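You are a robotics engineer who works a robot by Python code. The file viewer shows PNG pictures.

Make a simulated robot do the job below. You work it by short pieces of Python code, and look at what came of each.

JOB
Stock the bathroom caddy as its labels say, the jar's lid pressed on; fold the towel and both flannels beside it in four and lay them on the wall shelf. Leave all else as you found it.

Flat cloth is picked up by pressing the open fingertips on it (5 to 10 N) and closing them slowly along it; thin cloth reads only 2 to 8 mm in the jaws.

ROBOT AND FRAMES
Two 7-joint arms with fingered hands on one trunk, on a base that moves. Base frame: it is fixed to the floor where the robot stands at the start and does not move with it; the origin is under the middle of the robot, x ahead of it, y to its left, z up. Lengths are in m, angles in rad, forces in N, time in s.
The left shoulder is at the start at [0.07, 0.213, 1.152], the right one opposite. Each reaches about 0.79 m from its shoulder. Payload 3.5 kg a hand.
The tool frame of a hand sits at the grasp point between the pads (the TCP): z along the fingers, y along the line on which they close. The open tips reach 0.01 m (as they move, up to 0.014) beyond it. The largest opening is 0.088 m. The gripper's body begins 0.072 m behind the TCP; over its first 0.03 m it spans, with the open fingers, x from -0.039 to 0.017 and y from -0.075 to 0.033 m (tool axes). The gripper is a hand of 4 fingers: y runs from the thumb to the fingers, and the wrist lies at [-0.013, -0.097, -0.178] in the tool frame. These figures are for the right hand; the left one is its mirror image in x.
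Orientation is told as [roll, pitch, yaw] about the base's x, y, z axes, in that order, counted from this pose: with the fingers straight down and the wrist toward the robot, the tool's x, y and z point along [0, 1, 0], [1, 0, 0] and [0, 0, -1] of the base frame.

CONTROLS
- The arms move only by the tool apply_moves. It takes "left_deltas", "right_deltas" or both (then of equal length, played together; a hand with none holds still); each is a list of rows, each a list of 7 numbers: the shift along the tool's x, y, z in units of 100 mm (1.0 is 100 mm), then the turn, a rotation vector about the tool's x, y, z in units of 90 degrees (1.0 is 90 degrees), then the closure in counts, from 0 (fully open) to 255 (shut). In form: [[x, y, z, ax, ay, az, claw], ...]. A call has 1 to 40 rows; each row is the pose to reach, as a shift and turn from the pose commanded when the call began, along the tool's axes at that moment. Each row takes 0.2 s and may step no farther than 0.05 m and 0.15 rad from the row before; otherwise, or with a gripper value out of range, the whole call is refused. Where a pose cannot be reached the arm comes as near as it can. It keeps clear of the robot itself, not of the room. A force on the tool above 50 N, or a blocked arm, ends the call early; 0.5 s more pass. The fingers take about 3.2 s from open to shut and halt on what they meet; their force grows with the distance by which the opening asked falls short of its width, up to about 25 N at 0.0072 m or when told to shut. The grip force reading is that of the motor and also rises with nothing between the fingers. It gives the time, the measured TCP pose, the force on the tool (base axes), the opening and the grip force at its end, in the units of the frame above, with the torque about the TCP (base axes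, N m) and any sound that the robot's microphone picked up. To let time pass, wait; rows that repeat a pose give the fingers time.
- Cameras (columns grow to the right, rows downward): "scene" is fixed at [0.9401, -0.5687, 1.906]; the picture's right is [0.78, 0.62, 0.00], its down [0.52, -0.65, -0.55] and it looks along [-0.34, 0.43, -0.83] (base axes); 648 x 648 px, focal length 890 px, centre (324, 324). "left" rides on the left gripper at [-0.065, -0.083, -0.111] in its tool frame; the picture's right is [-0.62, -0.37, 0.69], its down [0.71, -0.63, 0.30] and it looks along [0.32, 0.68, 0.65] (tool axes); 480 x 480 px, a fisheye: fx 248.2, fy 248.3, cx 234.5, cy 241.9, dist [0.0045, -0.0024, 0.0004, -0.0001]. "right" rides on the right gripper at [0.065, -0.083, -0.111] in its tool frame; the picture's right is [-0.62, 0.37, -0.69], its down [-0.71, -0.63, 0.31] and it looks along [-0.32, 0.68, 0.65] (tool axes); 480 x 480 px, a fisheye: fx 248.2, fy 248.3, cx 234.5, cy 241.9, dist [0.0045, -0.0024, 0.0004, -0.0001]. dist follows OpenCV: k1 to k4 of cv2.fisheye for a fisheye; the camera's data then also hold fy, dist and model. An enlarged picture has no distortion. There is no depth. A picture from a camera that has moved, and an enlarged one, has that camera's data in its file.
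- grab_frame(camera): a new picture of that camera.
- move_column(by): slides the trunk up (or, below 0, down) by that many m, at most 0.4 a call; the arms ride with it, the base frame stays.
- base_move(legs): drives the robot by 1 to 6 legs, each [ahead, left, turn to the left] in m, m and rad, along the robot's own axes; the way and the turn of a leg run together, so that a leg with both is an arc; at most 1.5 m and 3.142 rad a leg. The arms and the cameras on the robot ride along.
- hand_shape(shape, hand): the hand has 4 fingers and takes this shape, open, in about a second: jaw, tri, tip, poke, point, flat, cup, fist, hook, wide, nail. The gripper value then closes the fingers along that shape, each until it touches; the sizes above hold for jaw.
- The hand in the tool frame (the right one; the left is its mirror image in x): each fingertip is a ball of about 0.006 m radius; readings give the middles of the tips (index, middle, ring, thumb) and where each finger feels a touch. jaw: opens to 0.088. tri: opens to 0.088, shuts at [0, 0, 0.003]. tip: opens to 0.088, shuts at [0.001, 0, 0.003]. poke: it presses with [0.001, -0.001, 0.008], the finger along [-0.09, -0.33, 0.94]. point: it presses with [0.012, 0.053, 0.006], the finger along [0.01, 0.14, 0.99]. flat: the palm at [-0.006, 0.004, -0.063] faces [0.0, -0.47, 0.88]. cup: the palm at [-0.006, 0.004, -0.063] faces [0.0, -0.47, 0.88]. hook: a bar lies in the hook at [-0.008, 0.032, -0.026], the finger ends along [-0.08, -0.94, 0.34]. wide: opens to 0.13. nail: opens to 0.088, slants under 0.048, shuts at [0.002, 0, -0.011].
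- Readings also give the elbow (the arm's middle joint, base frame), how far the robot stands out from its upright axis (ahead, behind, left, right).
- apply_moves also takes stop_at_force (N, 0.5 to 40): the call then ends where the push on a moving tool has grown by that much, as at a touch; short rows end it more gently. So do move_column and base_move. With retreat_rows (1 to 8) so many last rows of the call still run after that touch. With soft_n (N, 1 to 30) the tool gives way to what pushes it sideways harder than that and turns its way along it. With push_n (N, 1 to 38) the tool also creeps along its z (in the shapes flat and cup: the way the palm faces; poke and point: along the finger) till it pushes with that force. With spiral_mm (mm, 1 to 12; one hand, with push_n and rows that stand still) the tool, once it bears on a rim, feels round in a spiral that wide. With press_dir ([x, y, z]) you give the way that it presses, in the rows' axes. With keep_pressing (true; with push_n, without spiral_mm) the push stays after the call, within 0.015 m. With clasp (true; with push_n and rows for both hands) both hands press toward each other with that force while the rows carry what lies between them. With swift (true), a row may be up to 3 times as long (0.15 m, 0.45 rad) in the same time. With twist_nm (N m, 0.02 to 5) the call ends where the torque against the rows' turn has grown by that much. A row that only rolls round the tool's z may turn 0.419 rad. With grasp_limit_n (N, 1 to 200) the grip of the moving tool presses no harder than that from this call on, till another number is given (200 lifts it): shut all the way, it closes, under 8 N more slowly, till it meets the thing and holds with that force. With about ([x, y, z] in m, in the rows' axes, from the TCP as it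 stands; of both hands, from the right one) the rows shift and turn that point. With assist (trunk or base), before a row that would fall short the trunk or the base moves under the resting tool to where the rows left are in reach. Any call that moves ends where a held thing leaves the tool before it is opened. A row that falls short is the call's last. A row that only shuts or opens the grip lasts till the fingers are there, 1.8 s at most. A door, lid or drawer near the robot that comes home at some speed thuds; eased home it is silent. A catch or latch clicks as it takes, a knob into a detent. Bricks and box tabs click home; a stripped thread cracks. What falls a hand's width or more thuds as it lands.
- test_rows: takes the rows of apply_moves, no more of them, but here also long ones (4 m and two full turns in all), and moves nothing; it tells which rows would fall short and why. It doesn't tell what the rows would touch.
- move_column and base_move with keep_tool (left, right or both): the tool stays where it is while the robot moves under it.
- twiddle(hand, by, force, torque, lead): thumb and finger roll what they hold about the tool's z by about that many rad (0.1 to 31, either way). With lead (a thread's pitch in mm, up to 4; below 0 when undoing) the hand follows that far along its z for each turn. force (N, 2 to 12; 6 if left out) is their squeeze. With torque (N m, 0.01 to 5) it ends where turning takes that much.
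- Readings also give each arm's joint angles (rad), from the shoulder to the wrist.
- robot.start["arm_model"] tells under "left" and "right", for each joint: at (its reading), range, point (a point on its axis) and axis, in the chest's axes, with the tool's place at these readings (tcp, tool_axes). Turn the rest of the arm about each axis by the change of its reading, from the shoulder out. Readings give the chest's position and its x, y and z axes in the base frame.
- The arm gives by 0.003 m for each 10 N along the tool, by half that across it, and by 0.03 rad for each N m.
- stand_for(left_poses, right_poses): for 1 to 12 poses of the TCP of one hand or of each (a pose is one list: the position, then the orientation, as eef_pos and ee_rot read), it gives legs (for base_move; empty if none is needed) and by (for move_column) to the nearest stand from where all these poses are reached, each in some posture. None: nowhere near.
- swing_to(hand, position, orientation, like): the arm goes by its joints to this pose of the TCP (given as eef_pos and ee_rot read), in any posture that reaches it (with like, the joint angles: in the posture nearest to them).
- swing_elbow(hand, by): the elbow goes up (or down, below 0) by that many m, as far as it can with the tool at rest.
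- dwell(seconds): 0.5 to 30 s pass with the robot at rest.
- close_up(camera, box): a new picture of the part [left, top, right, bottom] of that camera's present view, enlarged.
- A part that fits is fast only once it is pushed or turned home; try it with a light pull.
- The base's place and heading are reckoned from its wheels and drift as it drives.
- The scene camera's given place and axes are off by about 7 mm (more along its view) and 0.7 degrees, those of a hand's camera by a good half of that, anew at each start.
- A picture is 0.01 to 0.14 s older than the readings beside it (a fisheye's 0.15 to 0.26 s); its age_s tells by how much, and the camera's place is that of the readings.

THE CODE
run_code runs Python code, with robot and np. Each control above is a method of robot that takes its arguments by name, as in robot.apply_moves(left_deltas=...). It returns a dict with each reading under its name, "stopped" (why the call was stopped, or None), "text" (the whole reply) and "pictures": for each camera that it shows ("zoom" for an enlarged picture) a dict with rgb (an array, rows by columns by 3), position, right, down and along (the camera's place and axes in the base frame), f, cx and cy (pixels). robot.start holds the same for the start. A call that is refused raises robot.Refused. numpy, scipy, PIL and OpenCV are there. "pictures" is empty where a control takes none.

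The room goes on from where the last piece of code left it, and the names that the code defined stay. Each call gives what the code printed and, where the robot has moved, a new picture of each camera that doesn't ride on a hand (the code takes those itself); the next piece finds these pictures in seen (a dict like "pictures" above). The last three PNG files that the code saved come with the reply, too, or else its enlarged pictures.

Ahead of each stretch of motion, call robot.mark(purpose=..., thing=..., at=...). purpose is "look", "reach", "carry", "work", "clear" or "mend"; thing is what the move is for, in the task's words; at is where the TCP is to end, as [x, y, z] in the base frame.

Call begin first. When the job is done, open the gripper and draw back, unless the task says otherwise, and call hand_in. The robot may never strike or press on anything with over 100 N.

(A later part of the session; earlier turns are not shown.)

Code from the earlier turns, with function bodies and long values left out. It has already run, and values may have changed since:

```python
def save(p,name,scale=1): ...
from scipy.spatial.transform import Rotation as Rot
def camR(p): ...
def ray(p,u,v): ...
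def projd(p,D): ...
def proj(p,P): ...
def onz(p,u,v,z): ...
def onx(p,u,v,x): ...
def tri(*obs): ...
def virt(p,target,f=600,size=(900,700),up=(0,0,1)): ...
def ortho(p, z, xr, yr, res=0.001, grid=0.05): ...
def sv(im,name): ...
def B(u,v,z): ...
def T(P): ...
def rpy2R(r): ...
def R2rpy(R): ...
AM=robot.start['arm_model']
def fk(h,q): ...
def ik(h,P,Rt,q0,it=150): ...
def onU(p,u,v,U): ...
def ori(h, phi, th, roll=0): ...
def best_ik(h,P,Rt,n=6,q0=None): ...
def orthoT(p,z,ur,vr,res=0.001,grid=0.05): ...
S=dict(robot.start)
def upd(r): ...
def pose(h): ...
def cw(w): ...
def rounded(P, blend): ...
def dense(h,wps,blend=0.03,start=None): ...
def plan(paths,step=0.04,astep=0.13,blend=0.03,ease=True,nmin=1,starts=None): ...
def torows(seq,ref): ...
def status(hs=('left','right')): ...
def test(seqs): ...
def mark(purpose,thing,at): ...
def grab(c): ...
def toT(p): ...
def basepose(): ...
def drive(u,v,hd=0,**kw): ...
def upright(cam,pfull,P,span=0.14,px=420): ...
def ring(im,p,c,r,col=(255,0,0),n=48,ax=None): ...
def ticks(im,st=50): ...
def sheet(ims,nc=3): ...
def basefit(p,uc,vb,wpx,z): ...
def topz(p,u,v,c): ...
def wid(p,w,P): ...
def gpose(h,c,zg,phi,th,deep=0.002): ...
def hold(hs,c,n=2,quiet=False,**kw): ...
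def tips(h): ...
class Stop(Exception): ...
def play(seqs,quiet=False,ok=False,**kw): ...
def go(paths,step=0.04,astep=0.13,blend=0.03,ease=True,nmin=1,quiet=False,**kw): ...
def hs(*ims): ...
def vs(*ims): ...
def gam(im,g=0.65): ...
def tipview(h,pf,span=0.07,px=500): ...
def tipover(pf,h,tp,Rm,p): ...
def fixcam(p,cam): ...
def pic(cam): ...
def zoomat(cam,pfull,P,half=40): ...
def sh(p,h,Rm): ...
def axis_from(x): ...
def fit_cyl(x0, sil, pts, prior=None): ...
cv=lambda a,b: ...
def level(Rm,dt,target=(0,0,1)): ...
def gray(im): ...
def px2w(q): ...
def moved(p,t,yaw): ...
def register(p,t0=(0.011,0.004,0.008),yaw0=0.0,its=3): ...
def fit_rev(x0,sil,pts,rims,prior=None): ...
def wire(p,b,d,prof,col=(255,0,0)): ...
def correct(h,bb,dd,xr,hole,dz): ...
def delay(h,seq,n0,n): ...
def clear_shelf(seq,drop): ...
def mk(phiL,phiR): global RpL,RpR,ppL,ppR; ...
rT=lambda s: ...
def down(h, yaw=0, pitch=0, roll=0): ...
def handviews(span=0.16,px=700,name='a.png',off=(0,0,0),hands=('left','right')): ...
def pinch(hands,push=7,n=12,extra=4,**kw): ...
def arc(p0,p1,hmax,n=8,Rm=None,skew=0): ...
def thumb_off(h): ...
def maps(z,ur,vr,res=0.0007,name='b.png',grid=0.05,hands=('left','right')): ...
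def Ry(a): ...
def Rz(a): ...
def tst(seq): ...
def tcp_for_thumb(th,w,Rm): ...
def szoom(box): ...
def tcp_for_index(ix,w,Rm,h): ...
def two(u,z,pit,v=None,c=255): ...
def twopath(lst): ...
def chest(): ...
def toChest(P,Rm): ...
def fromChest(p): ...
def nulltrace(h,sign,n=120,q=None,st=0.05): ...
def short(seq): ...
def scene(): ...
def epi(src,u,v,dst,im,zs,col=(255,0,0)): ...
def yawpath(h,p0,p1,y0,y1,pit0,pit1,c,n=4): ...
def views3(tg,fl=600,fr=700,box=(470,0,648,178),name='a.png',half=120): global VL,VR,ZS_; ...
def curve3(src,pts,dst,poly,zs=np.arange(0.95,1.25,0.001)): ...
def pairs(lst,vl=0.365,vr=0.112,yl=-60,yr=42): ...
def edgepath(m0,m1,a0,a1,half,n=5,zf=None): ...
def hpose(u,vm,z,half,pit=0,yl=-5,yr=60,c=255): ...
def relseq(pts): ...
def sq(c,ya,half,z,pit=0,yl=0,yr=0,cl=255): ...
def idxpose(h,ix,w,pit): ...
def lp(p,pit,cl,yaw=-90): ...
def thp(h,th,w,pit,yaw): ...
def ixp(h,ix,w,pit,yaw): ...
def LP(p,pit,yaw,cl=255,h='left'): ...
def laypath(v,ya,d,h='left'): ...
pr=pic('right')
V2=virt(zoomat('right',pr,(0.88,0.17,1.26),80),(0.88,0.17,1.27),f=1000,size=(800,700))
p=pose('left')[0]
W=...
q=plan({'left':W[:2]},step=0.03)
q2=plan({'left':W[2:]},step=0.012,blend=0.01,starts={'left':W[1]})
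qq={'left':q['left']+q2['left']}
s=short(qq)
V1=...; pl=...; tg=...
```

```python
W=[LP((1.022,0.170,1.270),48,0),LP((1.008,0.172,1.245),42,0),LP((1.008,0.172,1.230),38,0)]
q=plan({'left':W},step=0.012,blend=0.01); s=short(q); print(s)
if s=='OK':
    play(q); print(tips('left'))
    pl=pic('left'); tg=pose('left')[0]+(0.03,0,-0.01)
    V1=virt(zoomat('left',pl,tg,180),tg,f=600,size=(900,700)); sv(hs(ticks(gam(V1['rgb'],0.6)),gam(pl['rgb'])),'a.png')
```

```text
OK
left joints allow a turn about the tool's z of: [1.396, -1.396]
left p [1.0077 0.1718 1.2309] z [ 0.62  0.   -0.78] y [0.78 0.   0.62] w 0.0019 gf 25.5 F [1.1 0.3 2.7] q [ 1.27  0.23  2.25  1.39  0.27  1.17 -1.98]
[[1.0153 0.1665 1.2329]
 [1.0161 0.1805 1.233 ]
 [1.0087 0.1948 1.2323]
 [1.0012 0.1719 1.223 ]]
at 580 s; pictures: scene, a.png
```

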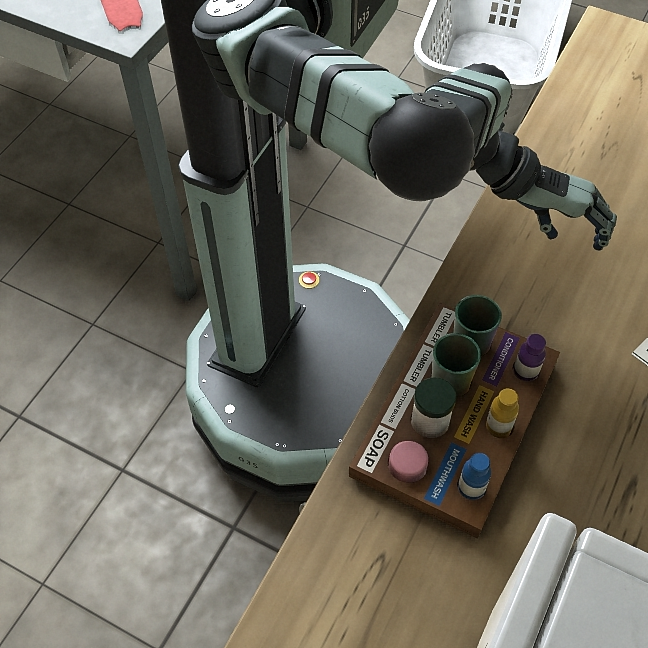

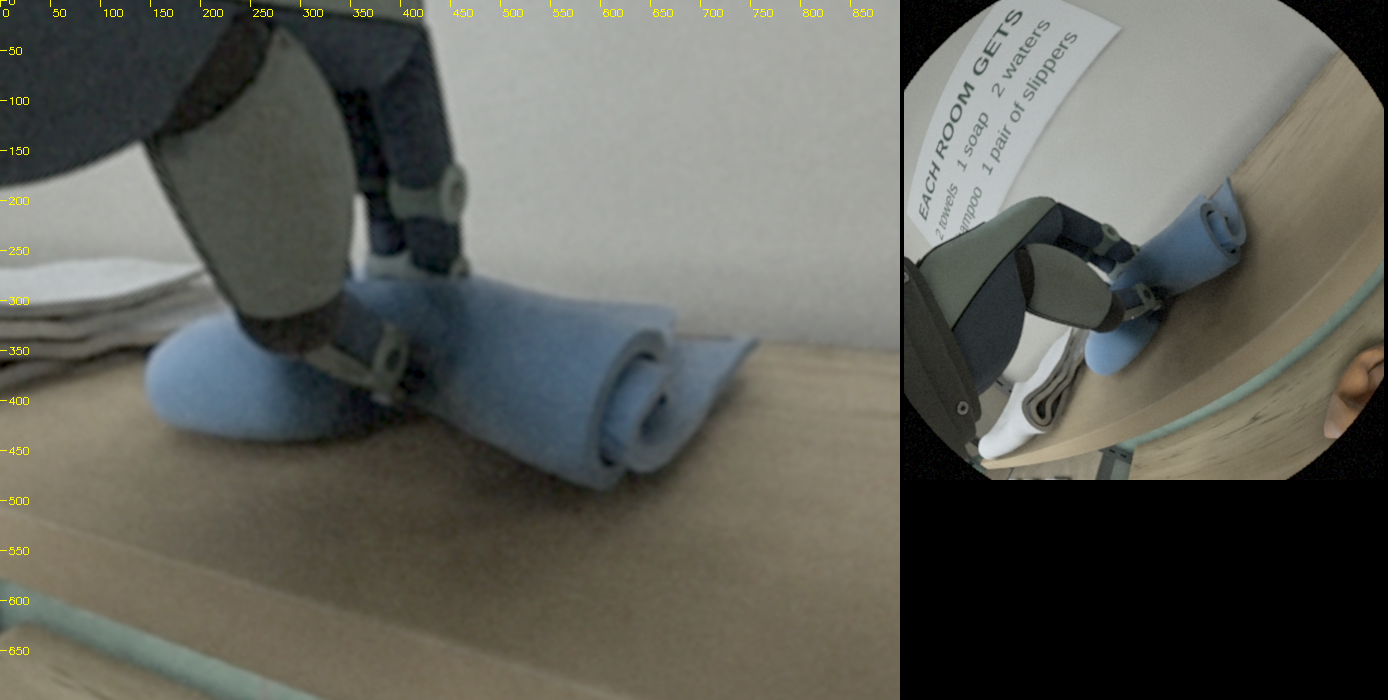

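```python
R1=pose('left')[1]; th0=tips('left')[3]
rel=[]
for w in np.linspace(0,0.056,10)[1:]:
    f=w/0.056
    rel.append((tcp_for_thumb(th0+np.array([-0.05*f**1.3,0,0.0]),w,R1),R1,cw(w)))
q2=plan({'left':[LP((0.945,0.172,1.27),36,0,cw(0.056)),LP((0.905,0.175,1.31),25,0,cw(0.05))]},step=0.025,starts={'left':rel[-1]})
qq={'left':rel+q2['left']}; s=short(qq); print(s)
if s=='OK':
    mark('clear','blue flannel',(0.905,0.175,1.31)); play(qq)
    pl=pic('left'); tg=(1.04,0.17,1.22)
    V1=virt(zoomat('left',pl,tg,120),tg,f=900,size=(900,700)); sv(hs(ticks(gam(V1['rgb'],0.6)),gam(pl['rgb'])),'a.png')
    sv(gam(ortho(pl,1.22,(0.88,1.22),(-0.1,0.6),0.0007,0.05)),'b.png')
```

```text
OK
left joints allow a turn about the tool's z of: [0.0, -0.524]
left p [0.9054 0.1747 1.3091] z [ 0.42 -0.   -0.91] y [0.91 0.   0.42] w 0.0506 gf 0.1 F [1.6 0.5 0.2] q [ 1.23 -0.02  2.57  1.64 -0.3   1.78 -2.87]
at 584 s; pictures: scene, a.png, b.png
```

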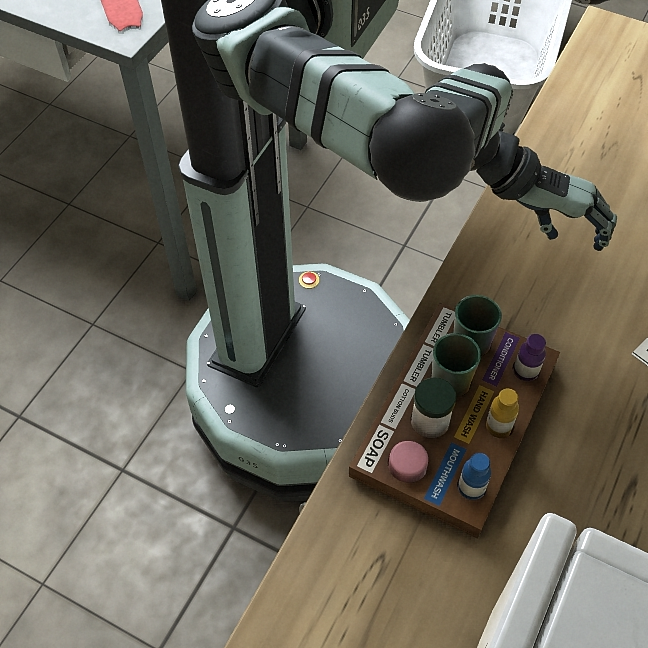

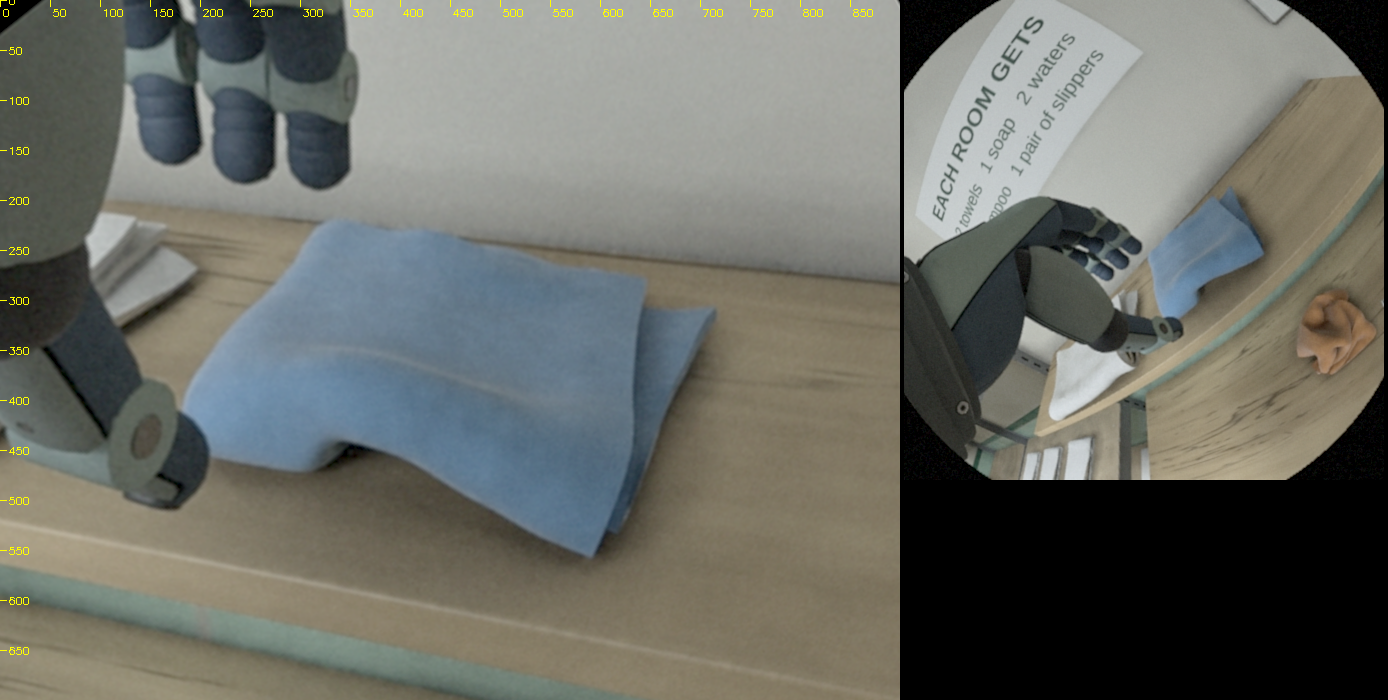

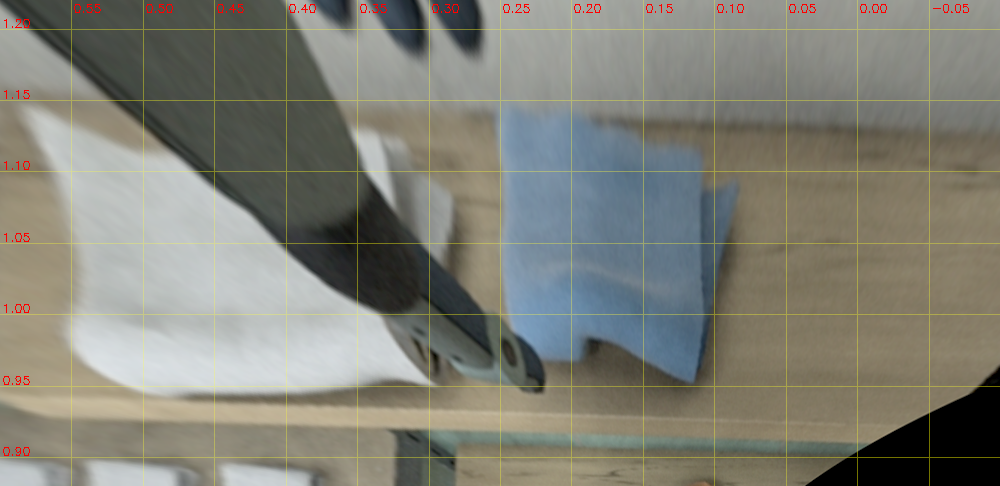

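```python
pl=pic('left'); pr=pic('right'); tg=(1.01,0.12,0.91)
O1=virt(zoomat('left',pl,tg,55),tg,f=2000,size=(900,900)); O2=virt(zoomat('right',pr,tg,55),tg,f=1900,size=(900,900))
sv(hs(ticks(gam(O1['rgb'],0.6)),ticks(gam(O2['rgb'],0.6))),'a.png'); print(O1['position'],O2['position'])
```

```text
[0.7868 0.1113 1.3693] [0.6303 0.0706 1.1072]
at 584 s; pictures: a.png
```

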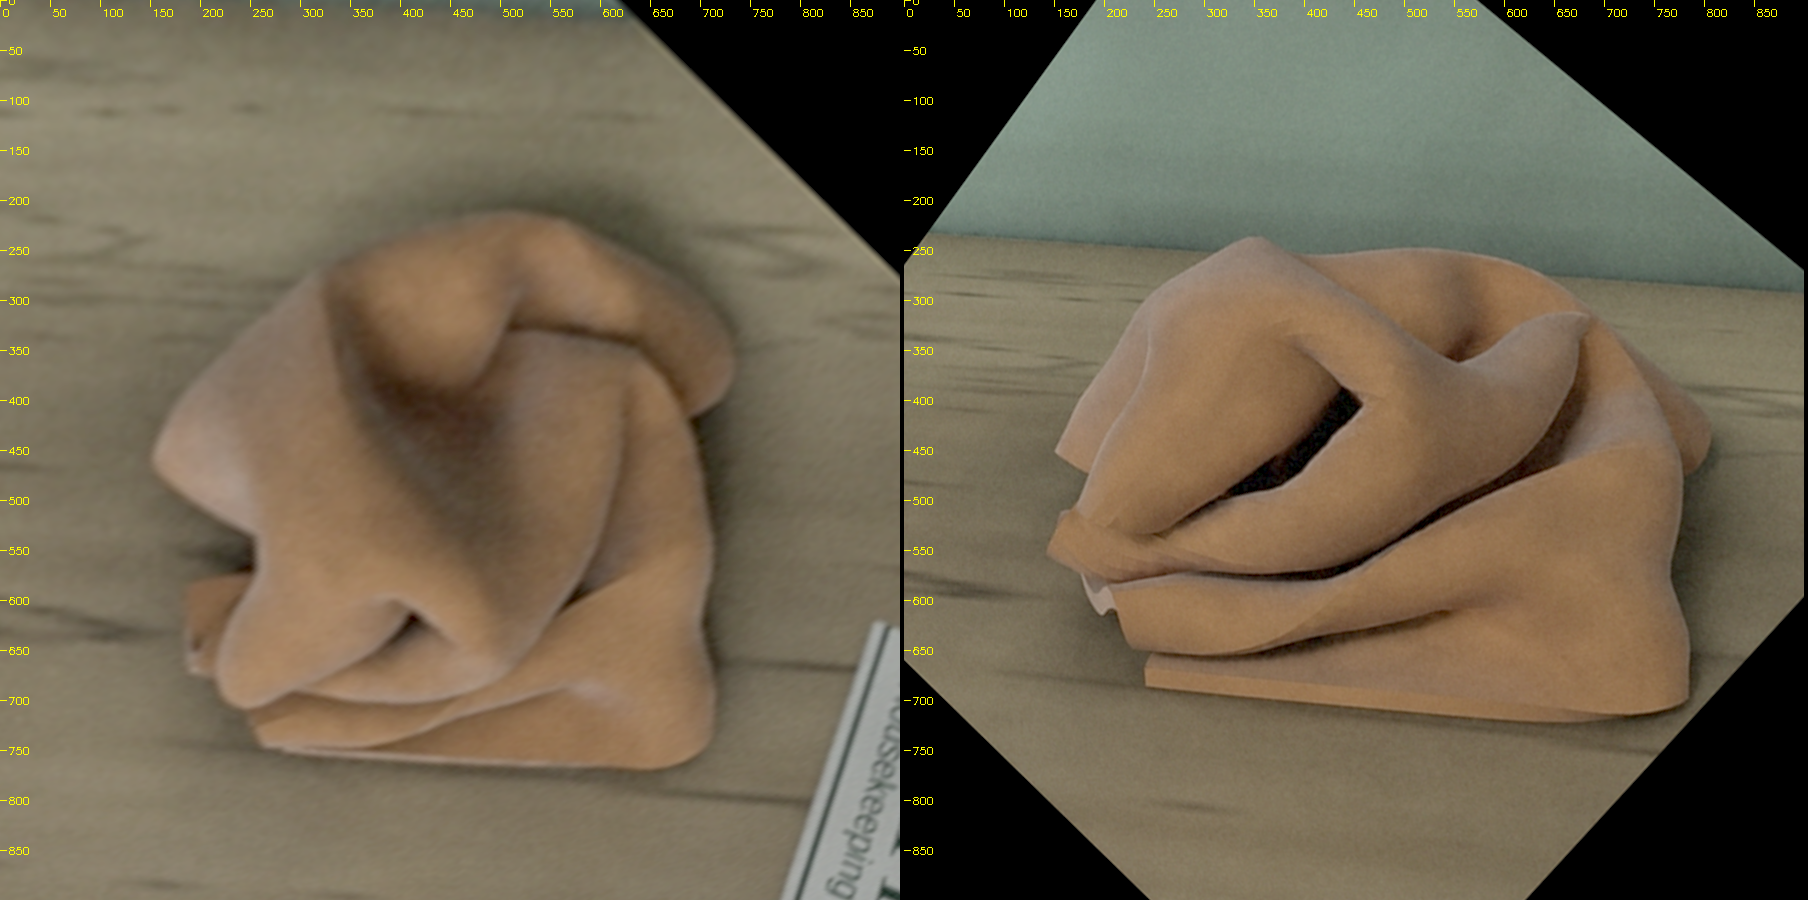

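```python
for n,a,b in (('K1',(262,745),(1146,683)),('K2',(188,668),(1048,550)),('K2b',(190,585),(1065,512)),('T',(153,460),(1057,452)),('frontR',(650,770),(1600,721)),('top',(400,600),(1262,400))):
    print(n,tri((O1,*a),(O2,b[0]-904,b[1])))
W1=[LP((0.865,0.20,1.27),33,-5,cw(0.045)),LP((0.85,0.215,1.225),38,-10,cw(0.045))]
W2=[LP((0.85,0.25,1.10),38,-25,cw(0.04)),LP((0.93,0.26,0.985),35,-50,cw(0.04))]
print(short(plan({'left':W1+W2})))
```

```text
K1 (array([0.937 , 0.1581, 0.8923]), [0.0057, 0.0057])
K2 (array([0.9478, 0.1771, 0.9153]), [0.0034, 0.0034])
K2b (array([0.9707, 0.1797, 0.9112]), [0.003, 0.003])
T (array([1.0071, 0.1926, 0.906 ]), [0.0038, 0.0038])
frontR (array([0.9324, 0.0653, 0.8949]), [0.0027, 0.0027])
top (array([0.9527, 0.1297, 0.9494]), [0.0006, 0.0006])
left hand would fall short: row 4.. (row 4..: joint 3, 7 at its end (1 is at the shoulder) /12
at 584 s; pictures: scene
```

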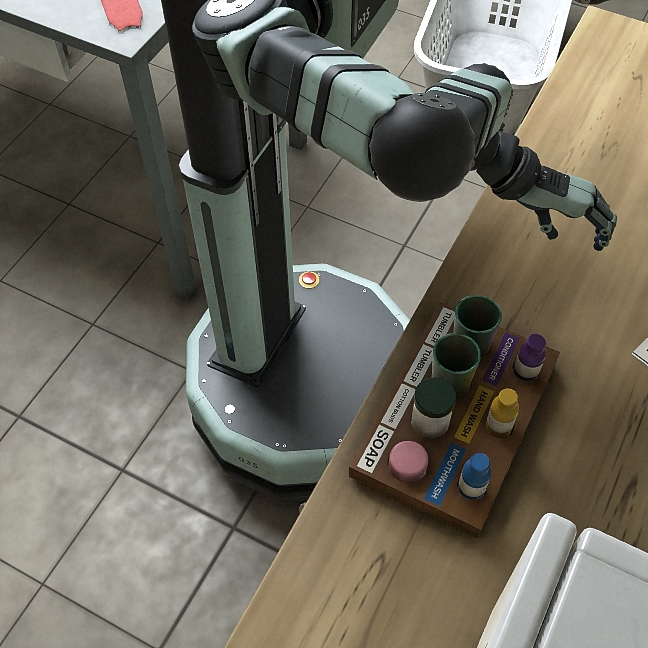

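```python
import types
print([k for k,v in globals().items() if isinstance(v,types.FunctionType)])
for pit in (45,55,65):
  for ya in (-10,-35):
    W1=[LP((0.865,0.20,1.28),pit-8,ya/2,cw(0.045)),LP((0.84,0.22,1.235),pit,ya,cw(0.045))]
    W2=[LP((0.83,0.27,1.10),pit,ya-10,cw(0.04)),LP((0.92,0.27,0.985),40,-50,cw(0.04)),LP((0.95,0.2,0.92),0,-70,cw(0.04))]
    q=plan({'left':W1+W2}); print(pit,ya,short(q))
print(S['left_elbow'] if 'left_elbow' in S else [k for k in S if 'elbow' in k])
```

```text
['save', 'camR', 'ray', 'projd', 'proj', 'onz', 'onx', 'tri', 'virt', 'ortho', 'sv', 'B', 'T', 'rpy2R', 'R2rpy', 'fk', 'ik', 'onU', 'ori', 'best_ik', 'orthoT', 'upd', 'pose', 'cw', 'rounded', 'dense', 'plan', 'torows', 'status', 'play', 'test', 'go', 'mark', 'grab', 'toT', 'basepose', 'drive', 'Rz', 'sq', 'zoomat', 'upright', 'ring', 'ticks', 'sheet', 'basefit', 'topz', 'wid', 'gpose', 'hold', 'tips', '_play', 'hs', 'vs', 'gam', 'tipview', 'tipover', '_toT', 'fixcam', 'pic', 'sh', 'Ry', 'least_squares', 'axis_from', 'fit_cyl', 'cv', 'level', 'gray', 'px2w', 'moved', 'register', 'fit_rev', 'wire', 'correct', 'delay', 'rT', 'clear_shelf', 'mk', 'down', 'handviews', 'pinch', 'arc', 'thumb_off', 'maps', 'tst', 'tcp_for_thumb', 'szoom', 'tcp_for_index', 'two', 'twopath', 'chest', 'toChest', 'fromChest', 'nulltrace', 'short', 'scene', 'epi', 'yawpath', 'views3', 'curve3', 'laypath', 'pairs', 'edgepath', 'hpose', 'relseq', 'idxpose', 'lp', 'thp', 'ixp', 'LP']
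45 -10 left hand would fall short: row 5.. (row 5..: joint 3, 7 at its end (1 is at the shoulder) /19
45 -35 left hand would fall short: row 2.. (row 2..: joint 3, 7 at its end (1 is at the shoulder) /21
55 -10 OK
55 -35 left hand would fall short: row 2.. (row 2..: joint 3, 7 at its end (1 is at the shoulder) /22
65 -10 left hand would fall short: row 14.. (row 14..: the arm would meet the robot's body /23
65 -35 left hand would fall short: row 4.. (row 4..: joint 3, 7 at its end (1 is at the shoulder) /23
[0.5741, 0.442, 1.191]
at 584 s; pictures: scene
```

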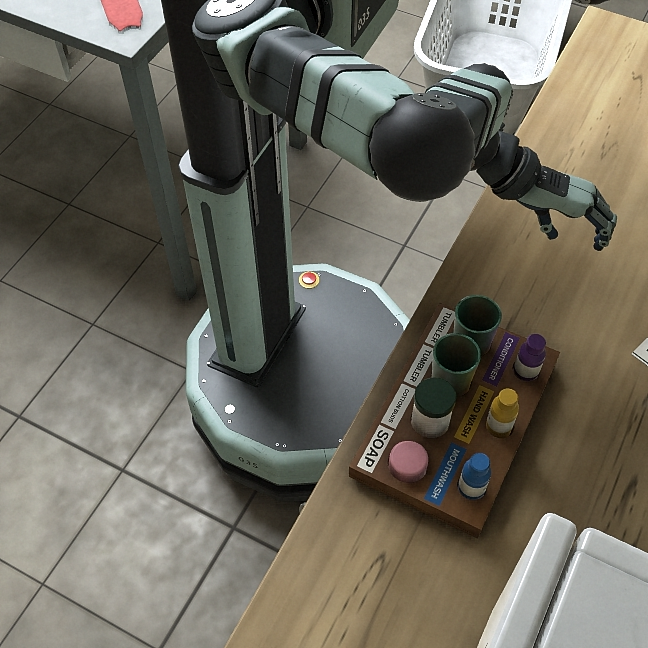

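```python
W1=[LP((0.865,0.20,1.28),47,-5,cw(0.045)),LP((0.84,0.22,1.245),55,-10,cw(0.045))]
mark('reach','orange flannel',(0.92,0.27,0.985))
q=plan({'left':W1},ease=True); print(short(q)); play(q)
pl=pic('left'); tg=(1.0,0.17,1.225)
V1=virt(zoomat('left',pl,tg,70),tg,f=1600,size=(1100,500)); print(V1['position'])
tg=(1.0,0.40,1.225); V2=virt(zoomat('left',pl,tg,110),tg,f=1200,size=(1100,500))
sv(vs(ticks(gam(V1['rgb'],0.6)),ticks(gam(V2['rgb'],0.6))),'a.png')
W2=[LP((0.83,0.27,1.10),55,-20,cw(0.04)),LP((0.92,0.27,0.985),40,-50,cw(0.04))]
print(short(plan({'left':W2})))
```

```text
OK
left joints allow a turn about the tool's z of: [0.0, 0.0]
left p [0.8404 0.2199 1.2448] z [ 0.8  -0.14 -0.58] y [ 0.57 -0.1   0.82] w 0.0454 gf 0.0 F [2.9 0.9 1.6] q [ 1.09  0.72  1.93  2.29 -0.67  1.23 -2.52]
[0.6983 0.1807 1.2374]
OK
at 586 s; pictures: scene, a.png
```

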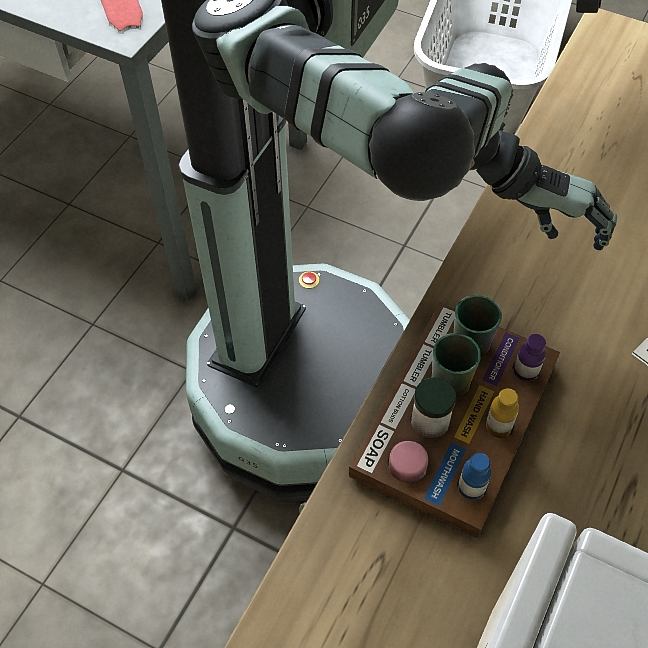

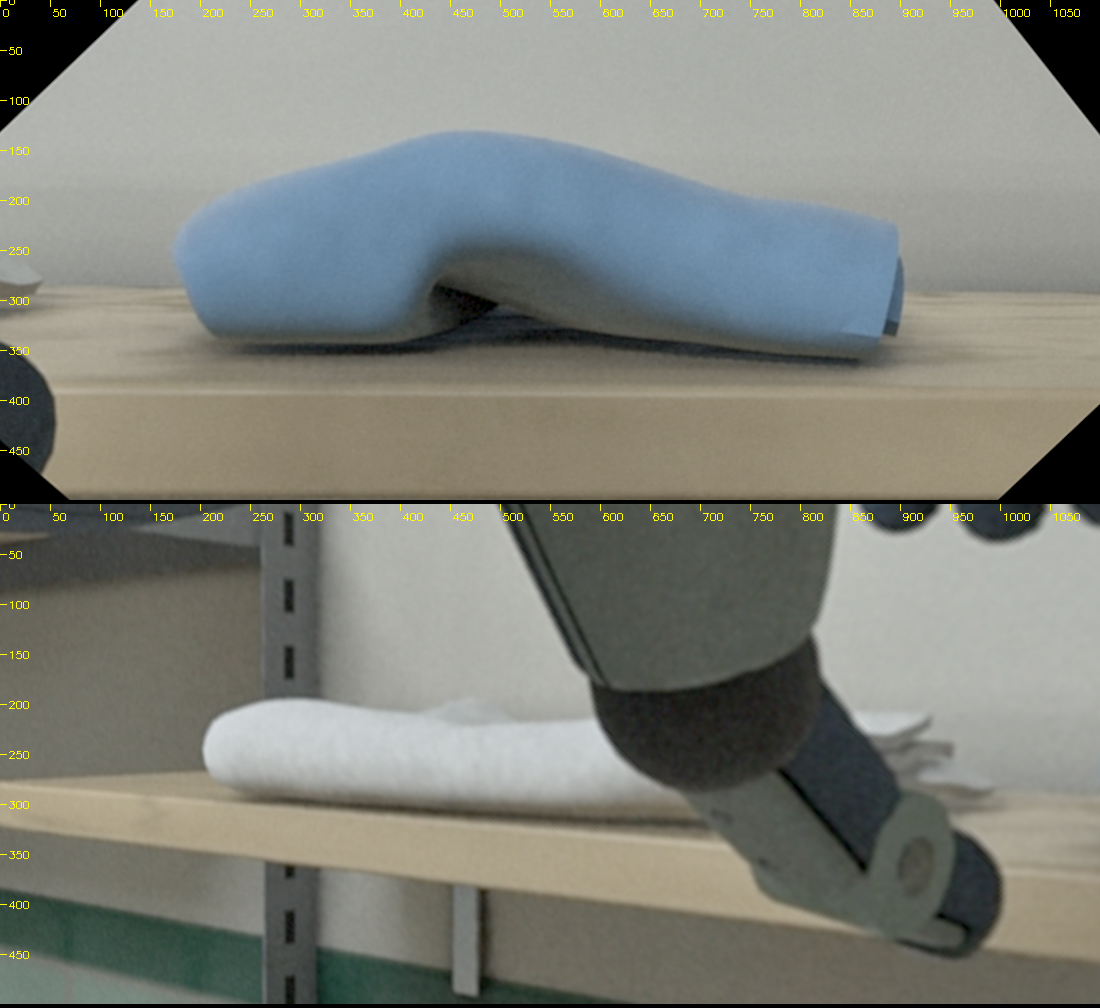

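```python
q=plan({'left':W2},step=0.035); play(q)
pl=pic('left'); pr=pic('right'); tg=(0.99,0.15,0.91)
O1=virt(zoomat('left',pl,tg,90),tg,f=1300,size=(900,900)); O2=virt(zoomat('right',pr,tg,55),tg,f=1900,size=(900,900))
sv(hs(ticks(gam(O1['rgb'],0.6)),ticks(gam(O2['rgb'],0.6))),'a.png'); print(O1['position'],O2['position']); sv(hs(gam(pl['rgb']),gam(pr['rgb'])),'b.png')
```

```text
left joints allow a turn about the tool's z of: [3.142, -2.094]
left p [0.9209 0.2697 0.9854] z [ 0.41 -0.49 -0.76] y [ 0.49 -0.58  0.64] w 0.04 gf 0.1 F [ 3.2 -1.   1.9] q [ 1.08  0.82  1.67  1.35 -0.01 -0.31 -1.93]
[0.7883 0.3287 1.0119] [0.6302 0.0718 1.1072]
at 589 s; pictures: scene, a.png, b.png
```

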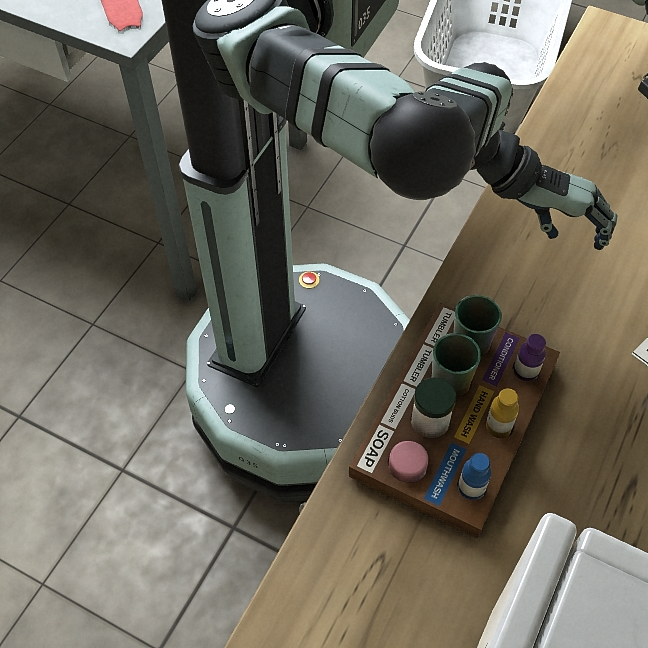

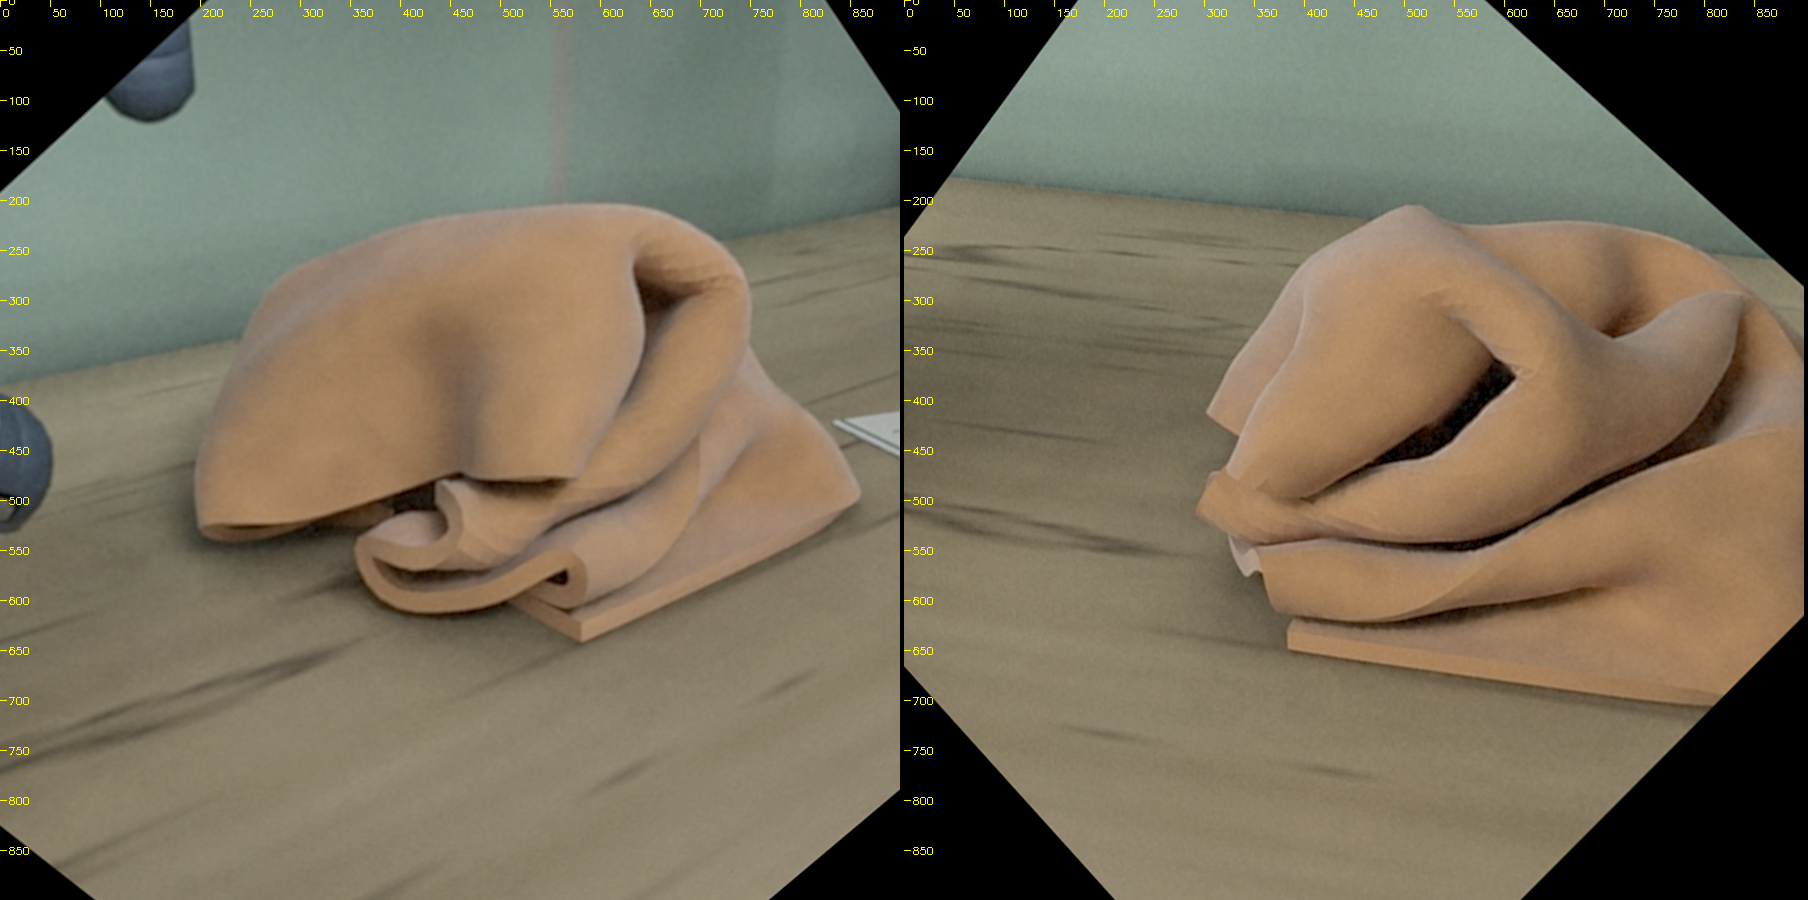

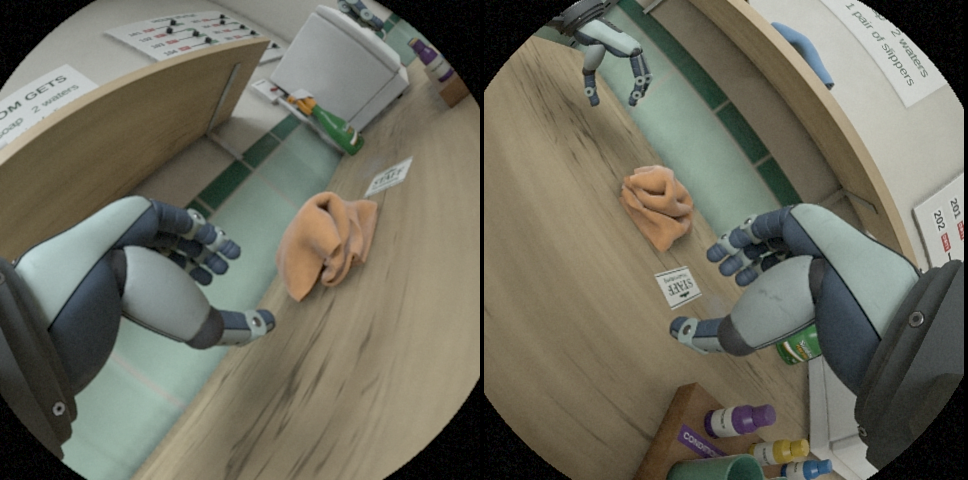

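```python
for n,a,b in (('K1',(582,630),(1289,636)),('T',(200,527),(1207,413)),('hemloop',(358,555),(1198,513)),('loop2',(440,483),(1222,470)),('topedge',(575,478),(1275,495)),('frontR',(858,495),(1800,690))):
    print(n,tri((O1,*a),(O2,b[0]-904,b[1])))
tg=(1.0,0.18,0.905)
O3=virt(zoomat('left',pl,tg,40),tg,f=3000,size=(1000,700)); sv(ticks(gam(O3['rgb'],0.45)),'a.png')
```

```text
K1 (array([0.9458, 0.1545, 0.8869]), [0.0021, 0.0021])
T (array([1.025 , 0.1944, 0.8947]), [0.0019, 0.0019])
hemloop (array([0.9802, 0.1832, 0.8969]), [0.0013, 0.0013])
loop2 (array([0.9665, 0.1733, 0.9152]), [0.0003, 0.0003])
topedge (array([0.9468, 0.1569, 0.9198]), [0.0016, 0.0016])
frontR (array([0.9475, 0.0515, 0.8874]), [0.0022, 0.0022])
at 589 s; pictures: a.png
```

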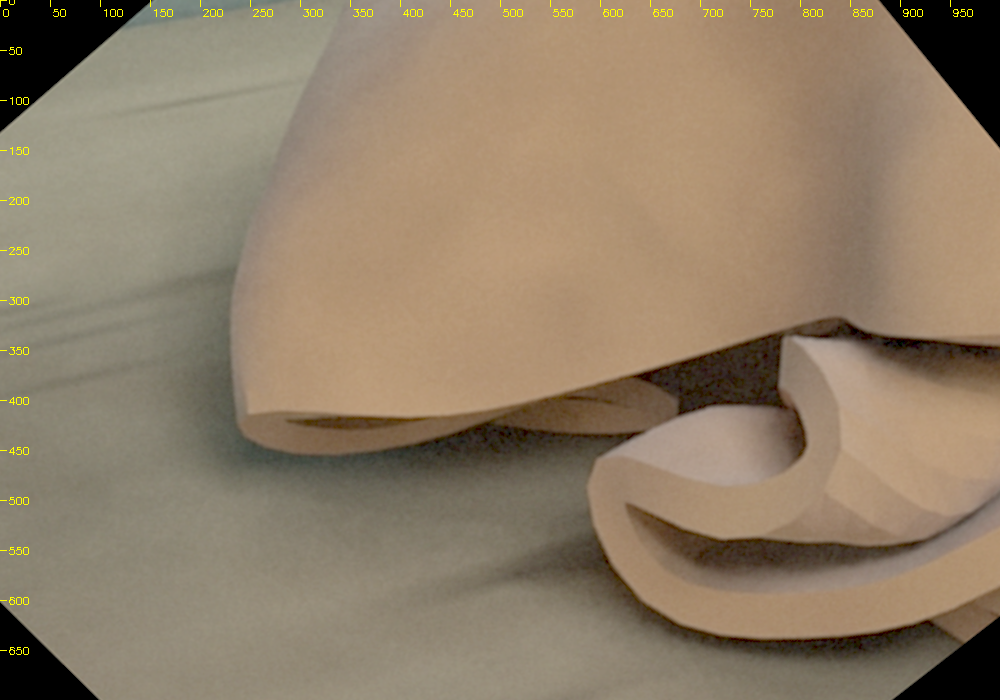

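```python
W=[LP((0.98,0.22,0.985),22,-15,cw(0.042)),LP((1.02,0.183,0.965),8,12,cw(0.042))]
full=W+[LP((1.022,0.181,0.905),3,12,cw(0.042)),LP((1.01,0.2,0.95),15,5,255),LP((0.95,0.32,1.02),35,-10,255)]
print(short(plan({'left':full})))
q=plan({'left':W},step=0.03); s=short(q); print(s)
```

```text
left hand would fall short: row 12.. (row 12..: the arm is stretched /20
OK
at 589 s; pictures: scene
```

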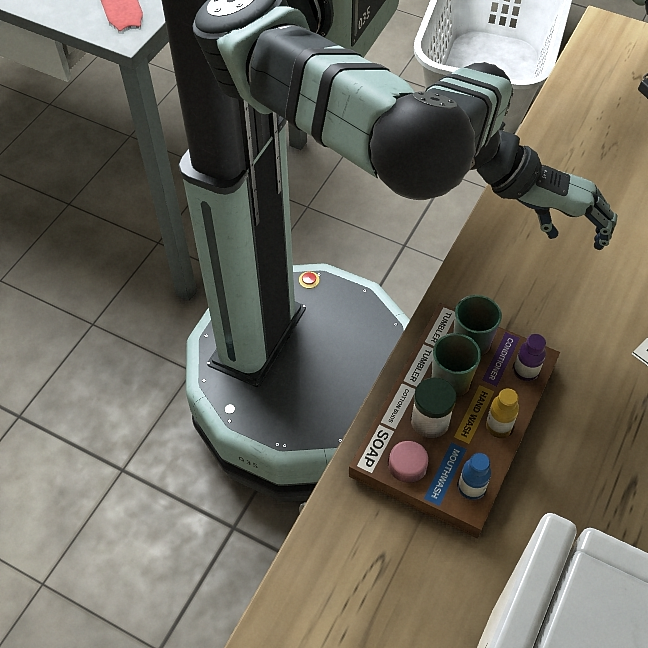

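```python
def LR(p,pit,yaw,lean,cl=255,h='left'):
    return (np.array(p,float),Rz(yaw)@Rot.from_euler('x',lean,degrees=True).as_matrix()@Ry(pit)@down(h,0),cl)
print(LR((0,0,0),0,0,-8)[1][:,2])
for dz in (0,0.03,0.06):
  for ya,le,pi in ((12,0,3),(0,0,3),(0,-7,3),(-10,-7,3),(-10,-7,0)):
    o=np.array([0,0,dz])
    full=[LP(o+(0.98,0.22,0.985),22,-15,cw(0.042)),LR(o+(1.02,0.183,0.965),8,ya,le,cw(0.042)),LR(o+(1.022,0.181,0.90),pi,ya,le,cw(0.042))]
    print(dz,ya,le,pi,short(plan({'left':full})))
```

```text
[ 0.     -0.1392 -0.9903]
0 12 0 3 left hand would fall short: row 11.. (row 11..: the arm is stretched /13
0 0 0 3 left hand would fall short: row 10.. (row 10..: the arm is stretched /12
0 0 -7 3 left hand would fall short: row 11.. (row 11..: joint 3 at its end (1 is at the shoulder) /12
0 -10 -7 3 left hand would fall short: row 9.. (row 9..: the arm is stretched /11
0 -10 -7 0 left hand would fall short: row 9.. (row 9..: the arm is stretched /11
0.03 12 0 3 left hand would fall short: row 12.. (row 12..: the arm is stretched /13
0.03 0 0 3 left hand would fall short: row 11.. (row 11..: joint 3 at its end (1 is at the shoulder) /12
0.03 0 -7 3 left hand would fall short: row 12.. (row 12..: joint 3 at its end (1 is at the shoulder) /12
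0.03 -10 -7 3 left hand would fall short: row 10.. (row 10..: joint 3 at its end (1 is at the shoulder) /11
0.03 -10 -7 0 left hand would fall short: row 10.. (row 10..: the arm is stretched /11
0.06 12 0 3 left hand would fall short: row 13.. (row 13..: joint 3 at its end (1 is at the shoulder) /13
0.06 0 0 3 OK
0.06 0 -7 3 OK
0.06 -10 -7 3 OK
0.06 -10 -7 0 left hand would fall short: row 10.. (row 10..: joint 3 at its end (1 is at the shoulder) /11
at 589 s; pictures: scene
```

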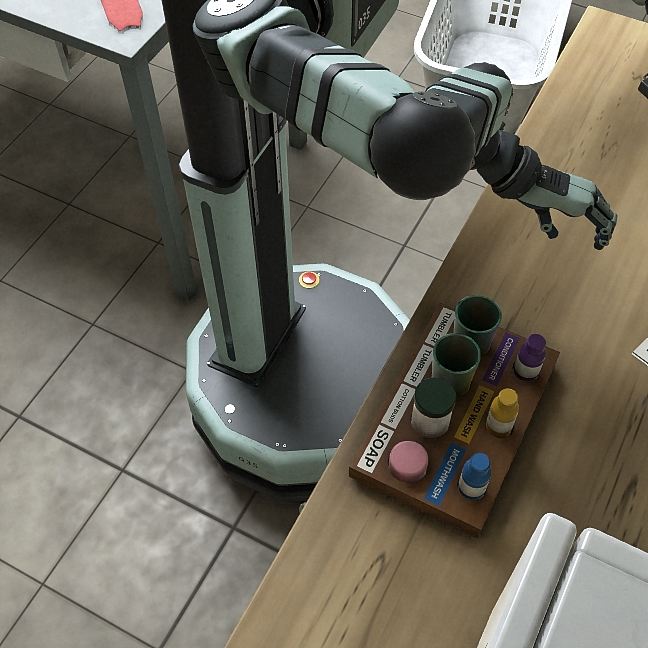

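```python
print(S['chest position'],S['trunk travel left (down, up)'],T(S['left_elbow']),AM['left']['range'])
for sg in (1,-1):
    o=nulltrace('left',sg,n=200)
    for q,e in o[::12]+o[-1:]: print(sg,q.round(2),np.round(e,3))
```

```text
[0.2621, 0.1899, 1.2652] [-0.83, 0.01] [0.5569 0.546  1.1631] [[-1.15192, 2.96706], [-0.40143, 2.56563], [-2.56563, 2.56563], [0.03491, 2.51327], [-1.46608, 1.46608], [-2.00713, 2.00713], [-3.00197, 3.00197]]
1 [ 1.1   0.82  1.63  1.35 -0.03 -0.31 -1.91] [0.56  0.547 1.165]
1 [ 1.32  0.8   1.21  1.34 -0.32 -0.28 -1.69] [0.578 0.542 1.198]
1 [ 1.5   0.7   0.8   1.3  -0.61 -0.21 -1.47] [0.599 0.524 1.228]
1 [ 1.62  0.54  0.4   1.23 -0.89 -0.06 -1.23] [0.622 0.491 1.251]
1 [ 1.66  0.34  0.03  1.15 -1.14  0.18 -0.99] [0.641 0.448 1.261]
1 [ 1.64  0.15 -0.35  1.06 -1.33  0.48 -0.78] [0.653 0.402 1.257]
1 [ 1.56 -0.03 -0.74  0.99 -1.45  0.82 -0.59] [0.656 0.361 1.241]
1 [ 1.54 -0.05 -0.81  0.98 -1.47  0.87 -0.56] [0.656 0.355 1.237]
-1 [ 1.06  0.82  1.7   1.35  0.01 -0.31 -1.95] [0.557 0.547 1.159]
-1 [ 0.85  0.77  2.12  1.34  0.31 -0.29 -2.17] [0.544 0.537 1.124]
-1 [ 0.69  0.64  2.52  1.3   0.61 -0.21 -2.41] [0.537 0.513 1.089]
-1 [ 0.67  0.61  2.59  1.29  0.66 -0.19 -2.45] [0.536 0.507 1.084]
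at 589 s; pictures: none, as the robot has not moved
```

```python
mark('reach','orange flannel',(1.022,0.181,0.905))
r=upd(robot.move_column(by=-0.08,keep_tool='both')); print(r['stopped']); status()
for ya,le,pi in ((12,0,3),(8,-4,2),(0,0,3)):
    full=[LP((0.98,0.22,0.985),22,-15,cw(0.042)),LR((1.02,0.183,0.965),8,ya,le,cw(0.042)),LR((1.022,0.181,0.897),pi,ya,le,cw(0.042))]
    print(ya,le,pi,short(plan({'left':full})))
print(T(S['left_elbow']),T(S['right_elbow']))
```

```text
None
left p [0.9216 0.2703 0.9864] z [ 0.42 -0.5  -0.76] y [ 0.49 -0.58  0.65] w 0.04 gf 0.0 F [ 3.  -0.7  2.2] q [ 1.22  0.91  1.72  1.51  0.14 -0.24 -1.84]
right p [0.7525 0.0289 1.0315] z [ 0.34  0.06 -0.94] y [0.93 0.16 0.34] w 0.0448 gf 0.0 F [-0.2 -1.  -0.8] q [2.18 0.57 1.1  2.44 1.18 0.76 0.08]
12 0 3 OK
8 -4 2 OK
0 0 3 OK
[0.5535 0.5638 1.119 ] [ 0.5789 -0.2154  1.3251]
at 591 s; pictures: scene
```

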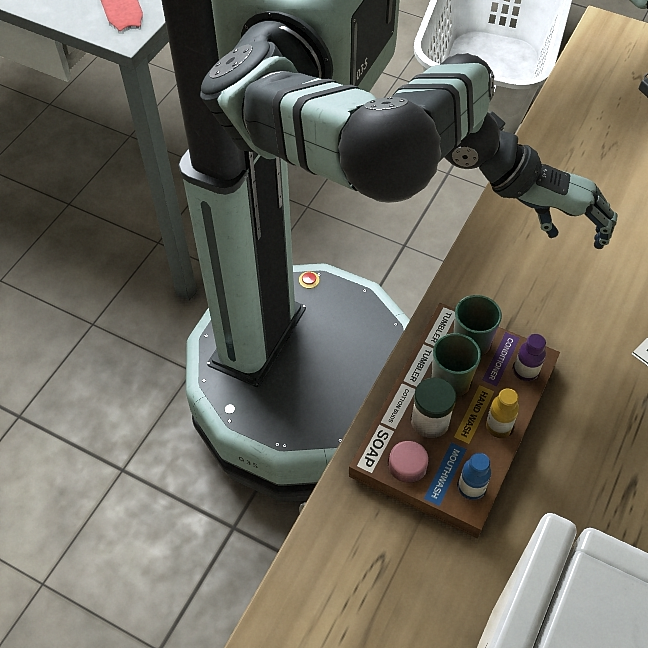

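```python
r=upd(robot.swing_elbow(hand='left',by=0.08)); print(r['stopped'],T(S['left_elbow']))
W=[LP((0.98,0.225,0.975),26,-15,cw(0.042)),LP((1.018,0.186,0.948),12,12,cw(0.042))]
q=plan({'left':W},step=0.03); s=short(q); print(s,short(plan({'left':W+[LP((1.022,0.181,0.897),3,12,cw(0.042))]})))
if s=='OK':
    play(q); print(tips('left'))
    pl=pic('left'); pr=pic('right'); tg=(1.015,0.18,0.91)
    O1=virt(zoomat('left',pl,tg,150),tg,f=800,size=(900,800)); O2=virt(zoomat('right',pr,tg,55),tg,f=1900,size=(900,800))
    sv(hs(ticks(gam(O1['rgb'],0.6)),ticks(gam(O2['rgb'],0.6))),'a.png'); sv(hs(gam(pl['rgb']),gam(pr['rgb']),gam(ortho(pl,0.905,(0.9,1.12),(0.05,0.28),0.00046,0.05))),'b.png')
```

```text
None [0.5792 0.5489 1.1931]
OK OK
left joints allow a turn about the tool's z of: [1.222, -0.175]
left p [1.0179 0.1866 0.9478] z [ 0.2   0.04 -0.98] y [0.96 0.2  0.21] w 0.041 gf 0.1 F [0.9 0.4 0.1] q [ 1.62 -0.1   1.22  0.59  0.89  0.37 -0.66]
[[1.0454 0.1873 0.9499]
 [1.0428 0.2011 0.9502]
 [1.0389 0.2151 0.9535]
 [0.9932 0.1813 0.9396]]
at 596 s; pictures: scene, a.png, b.png
```

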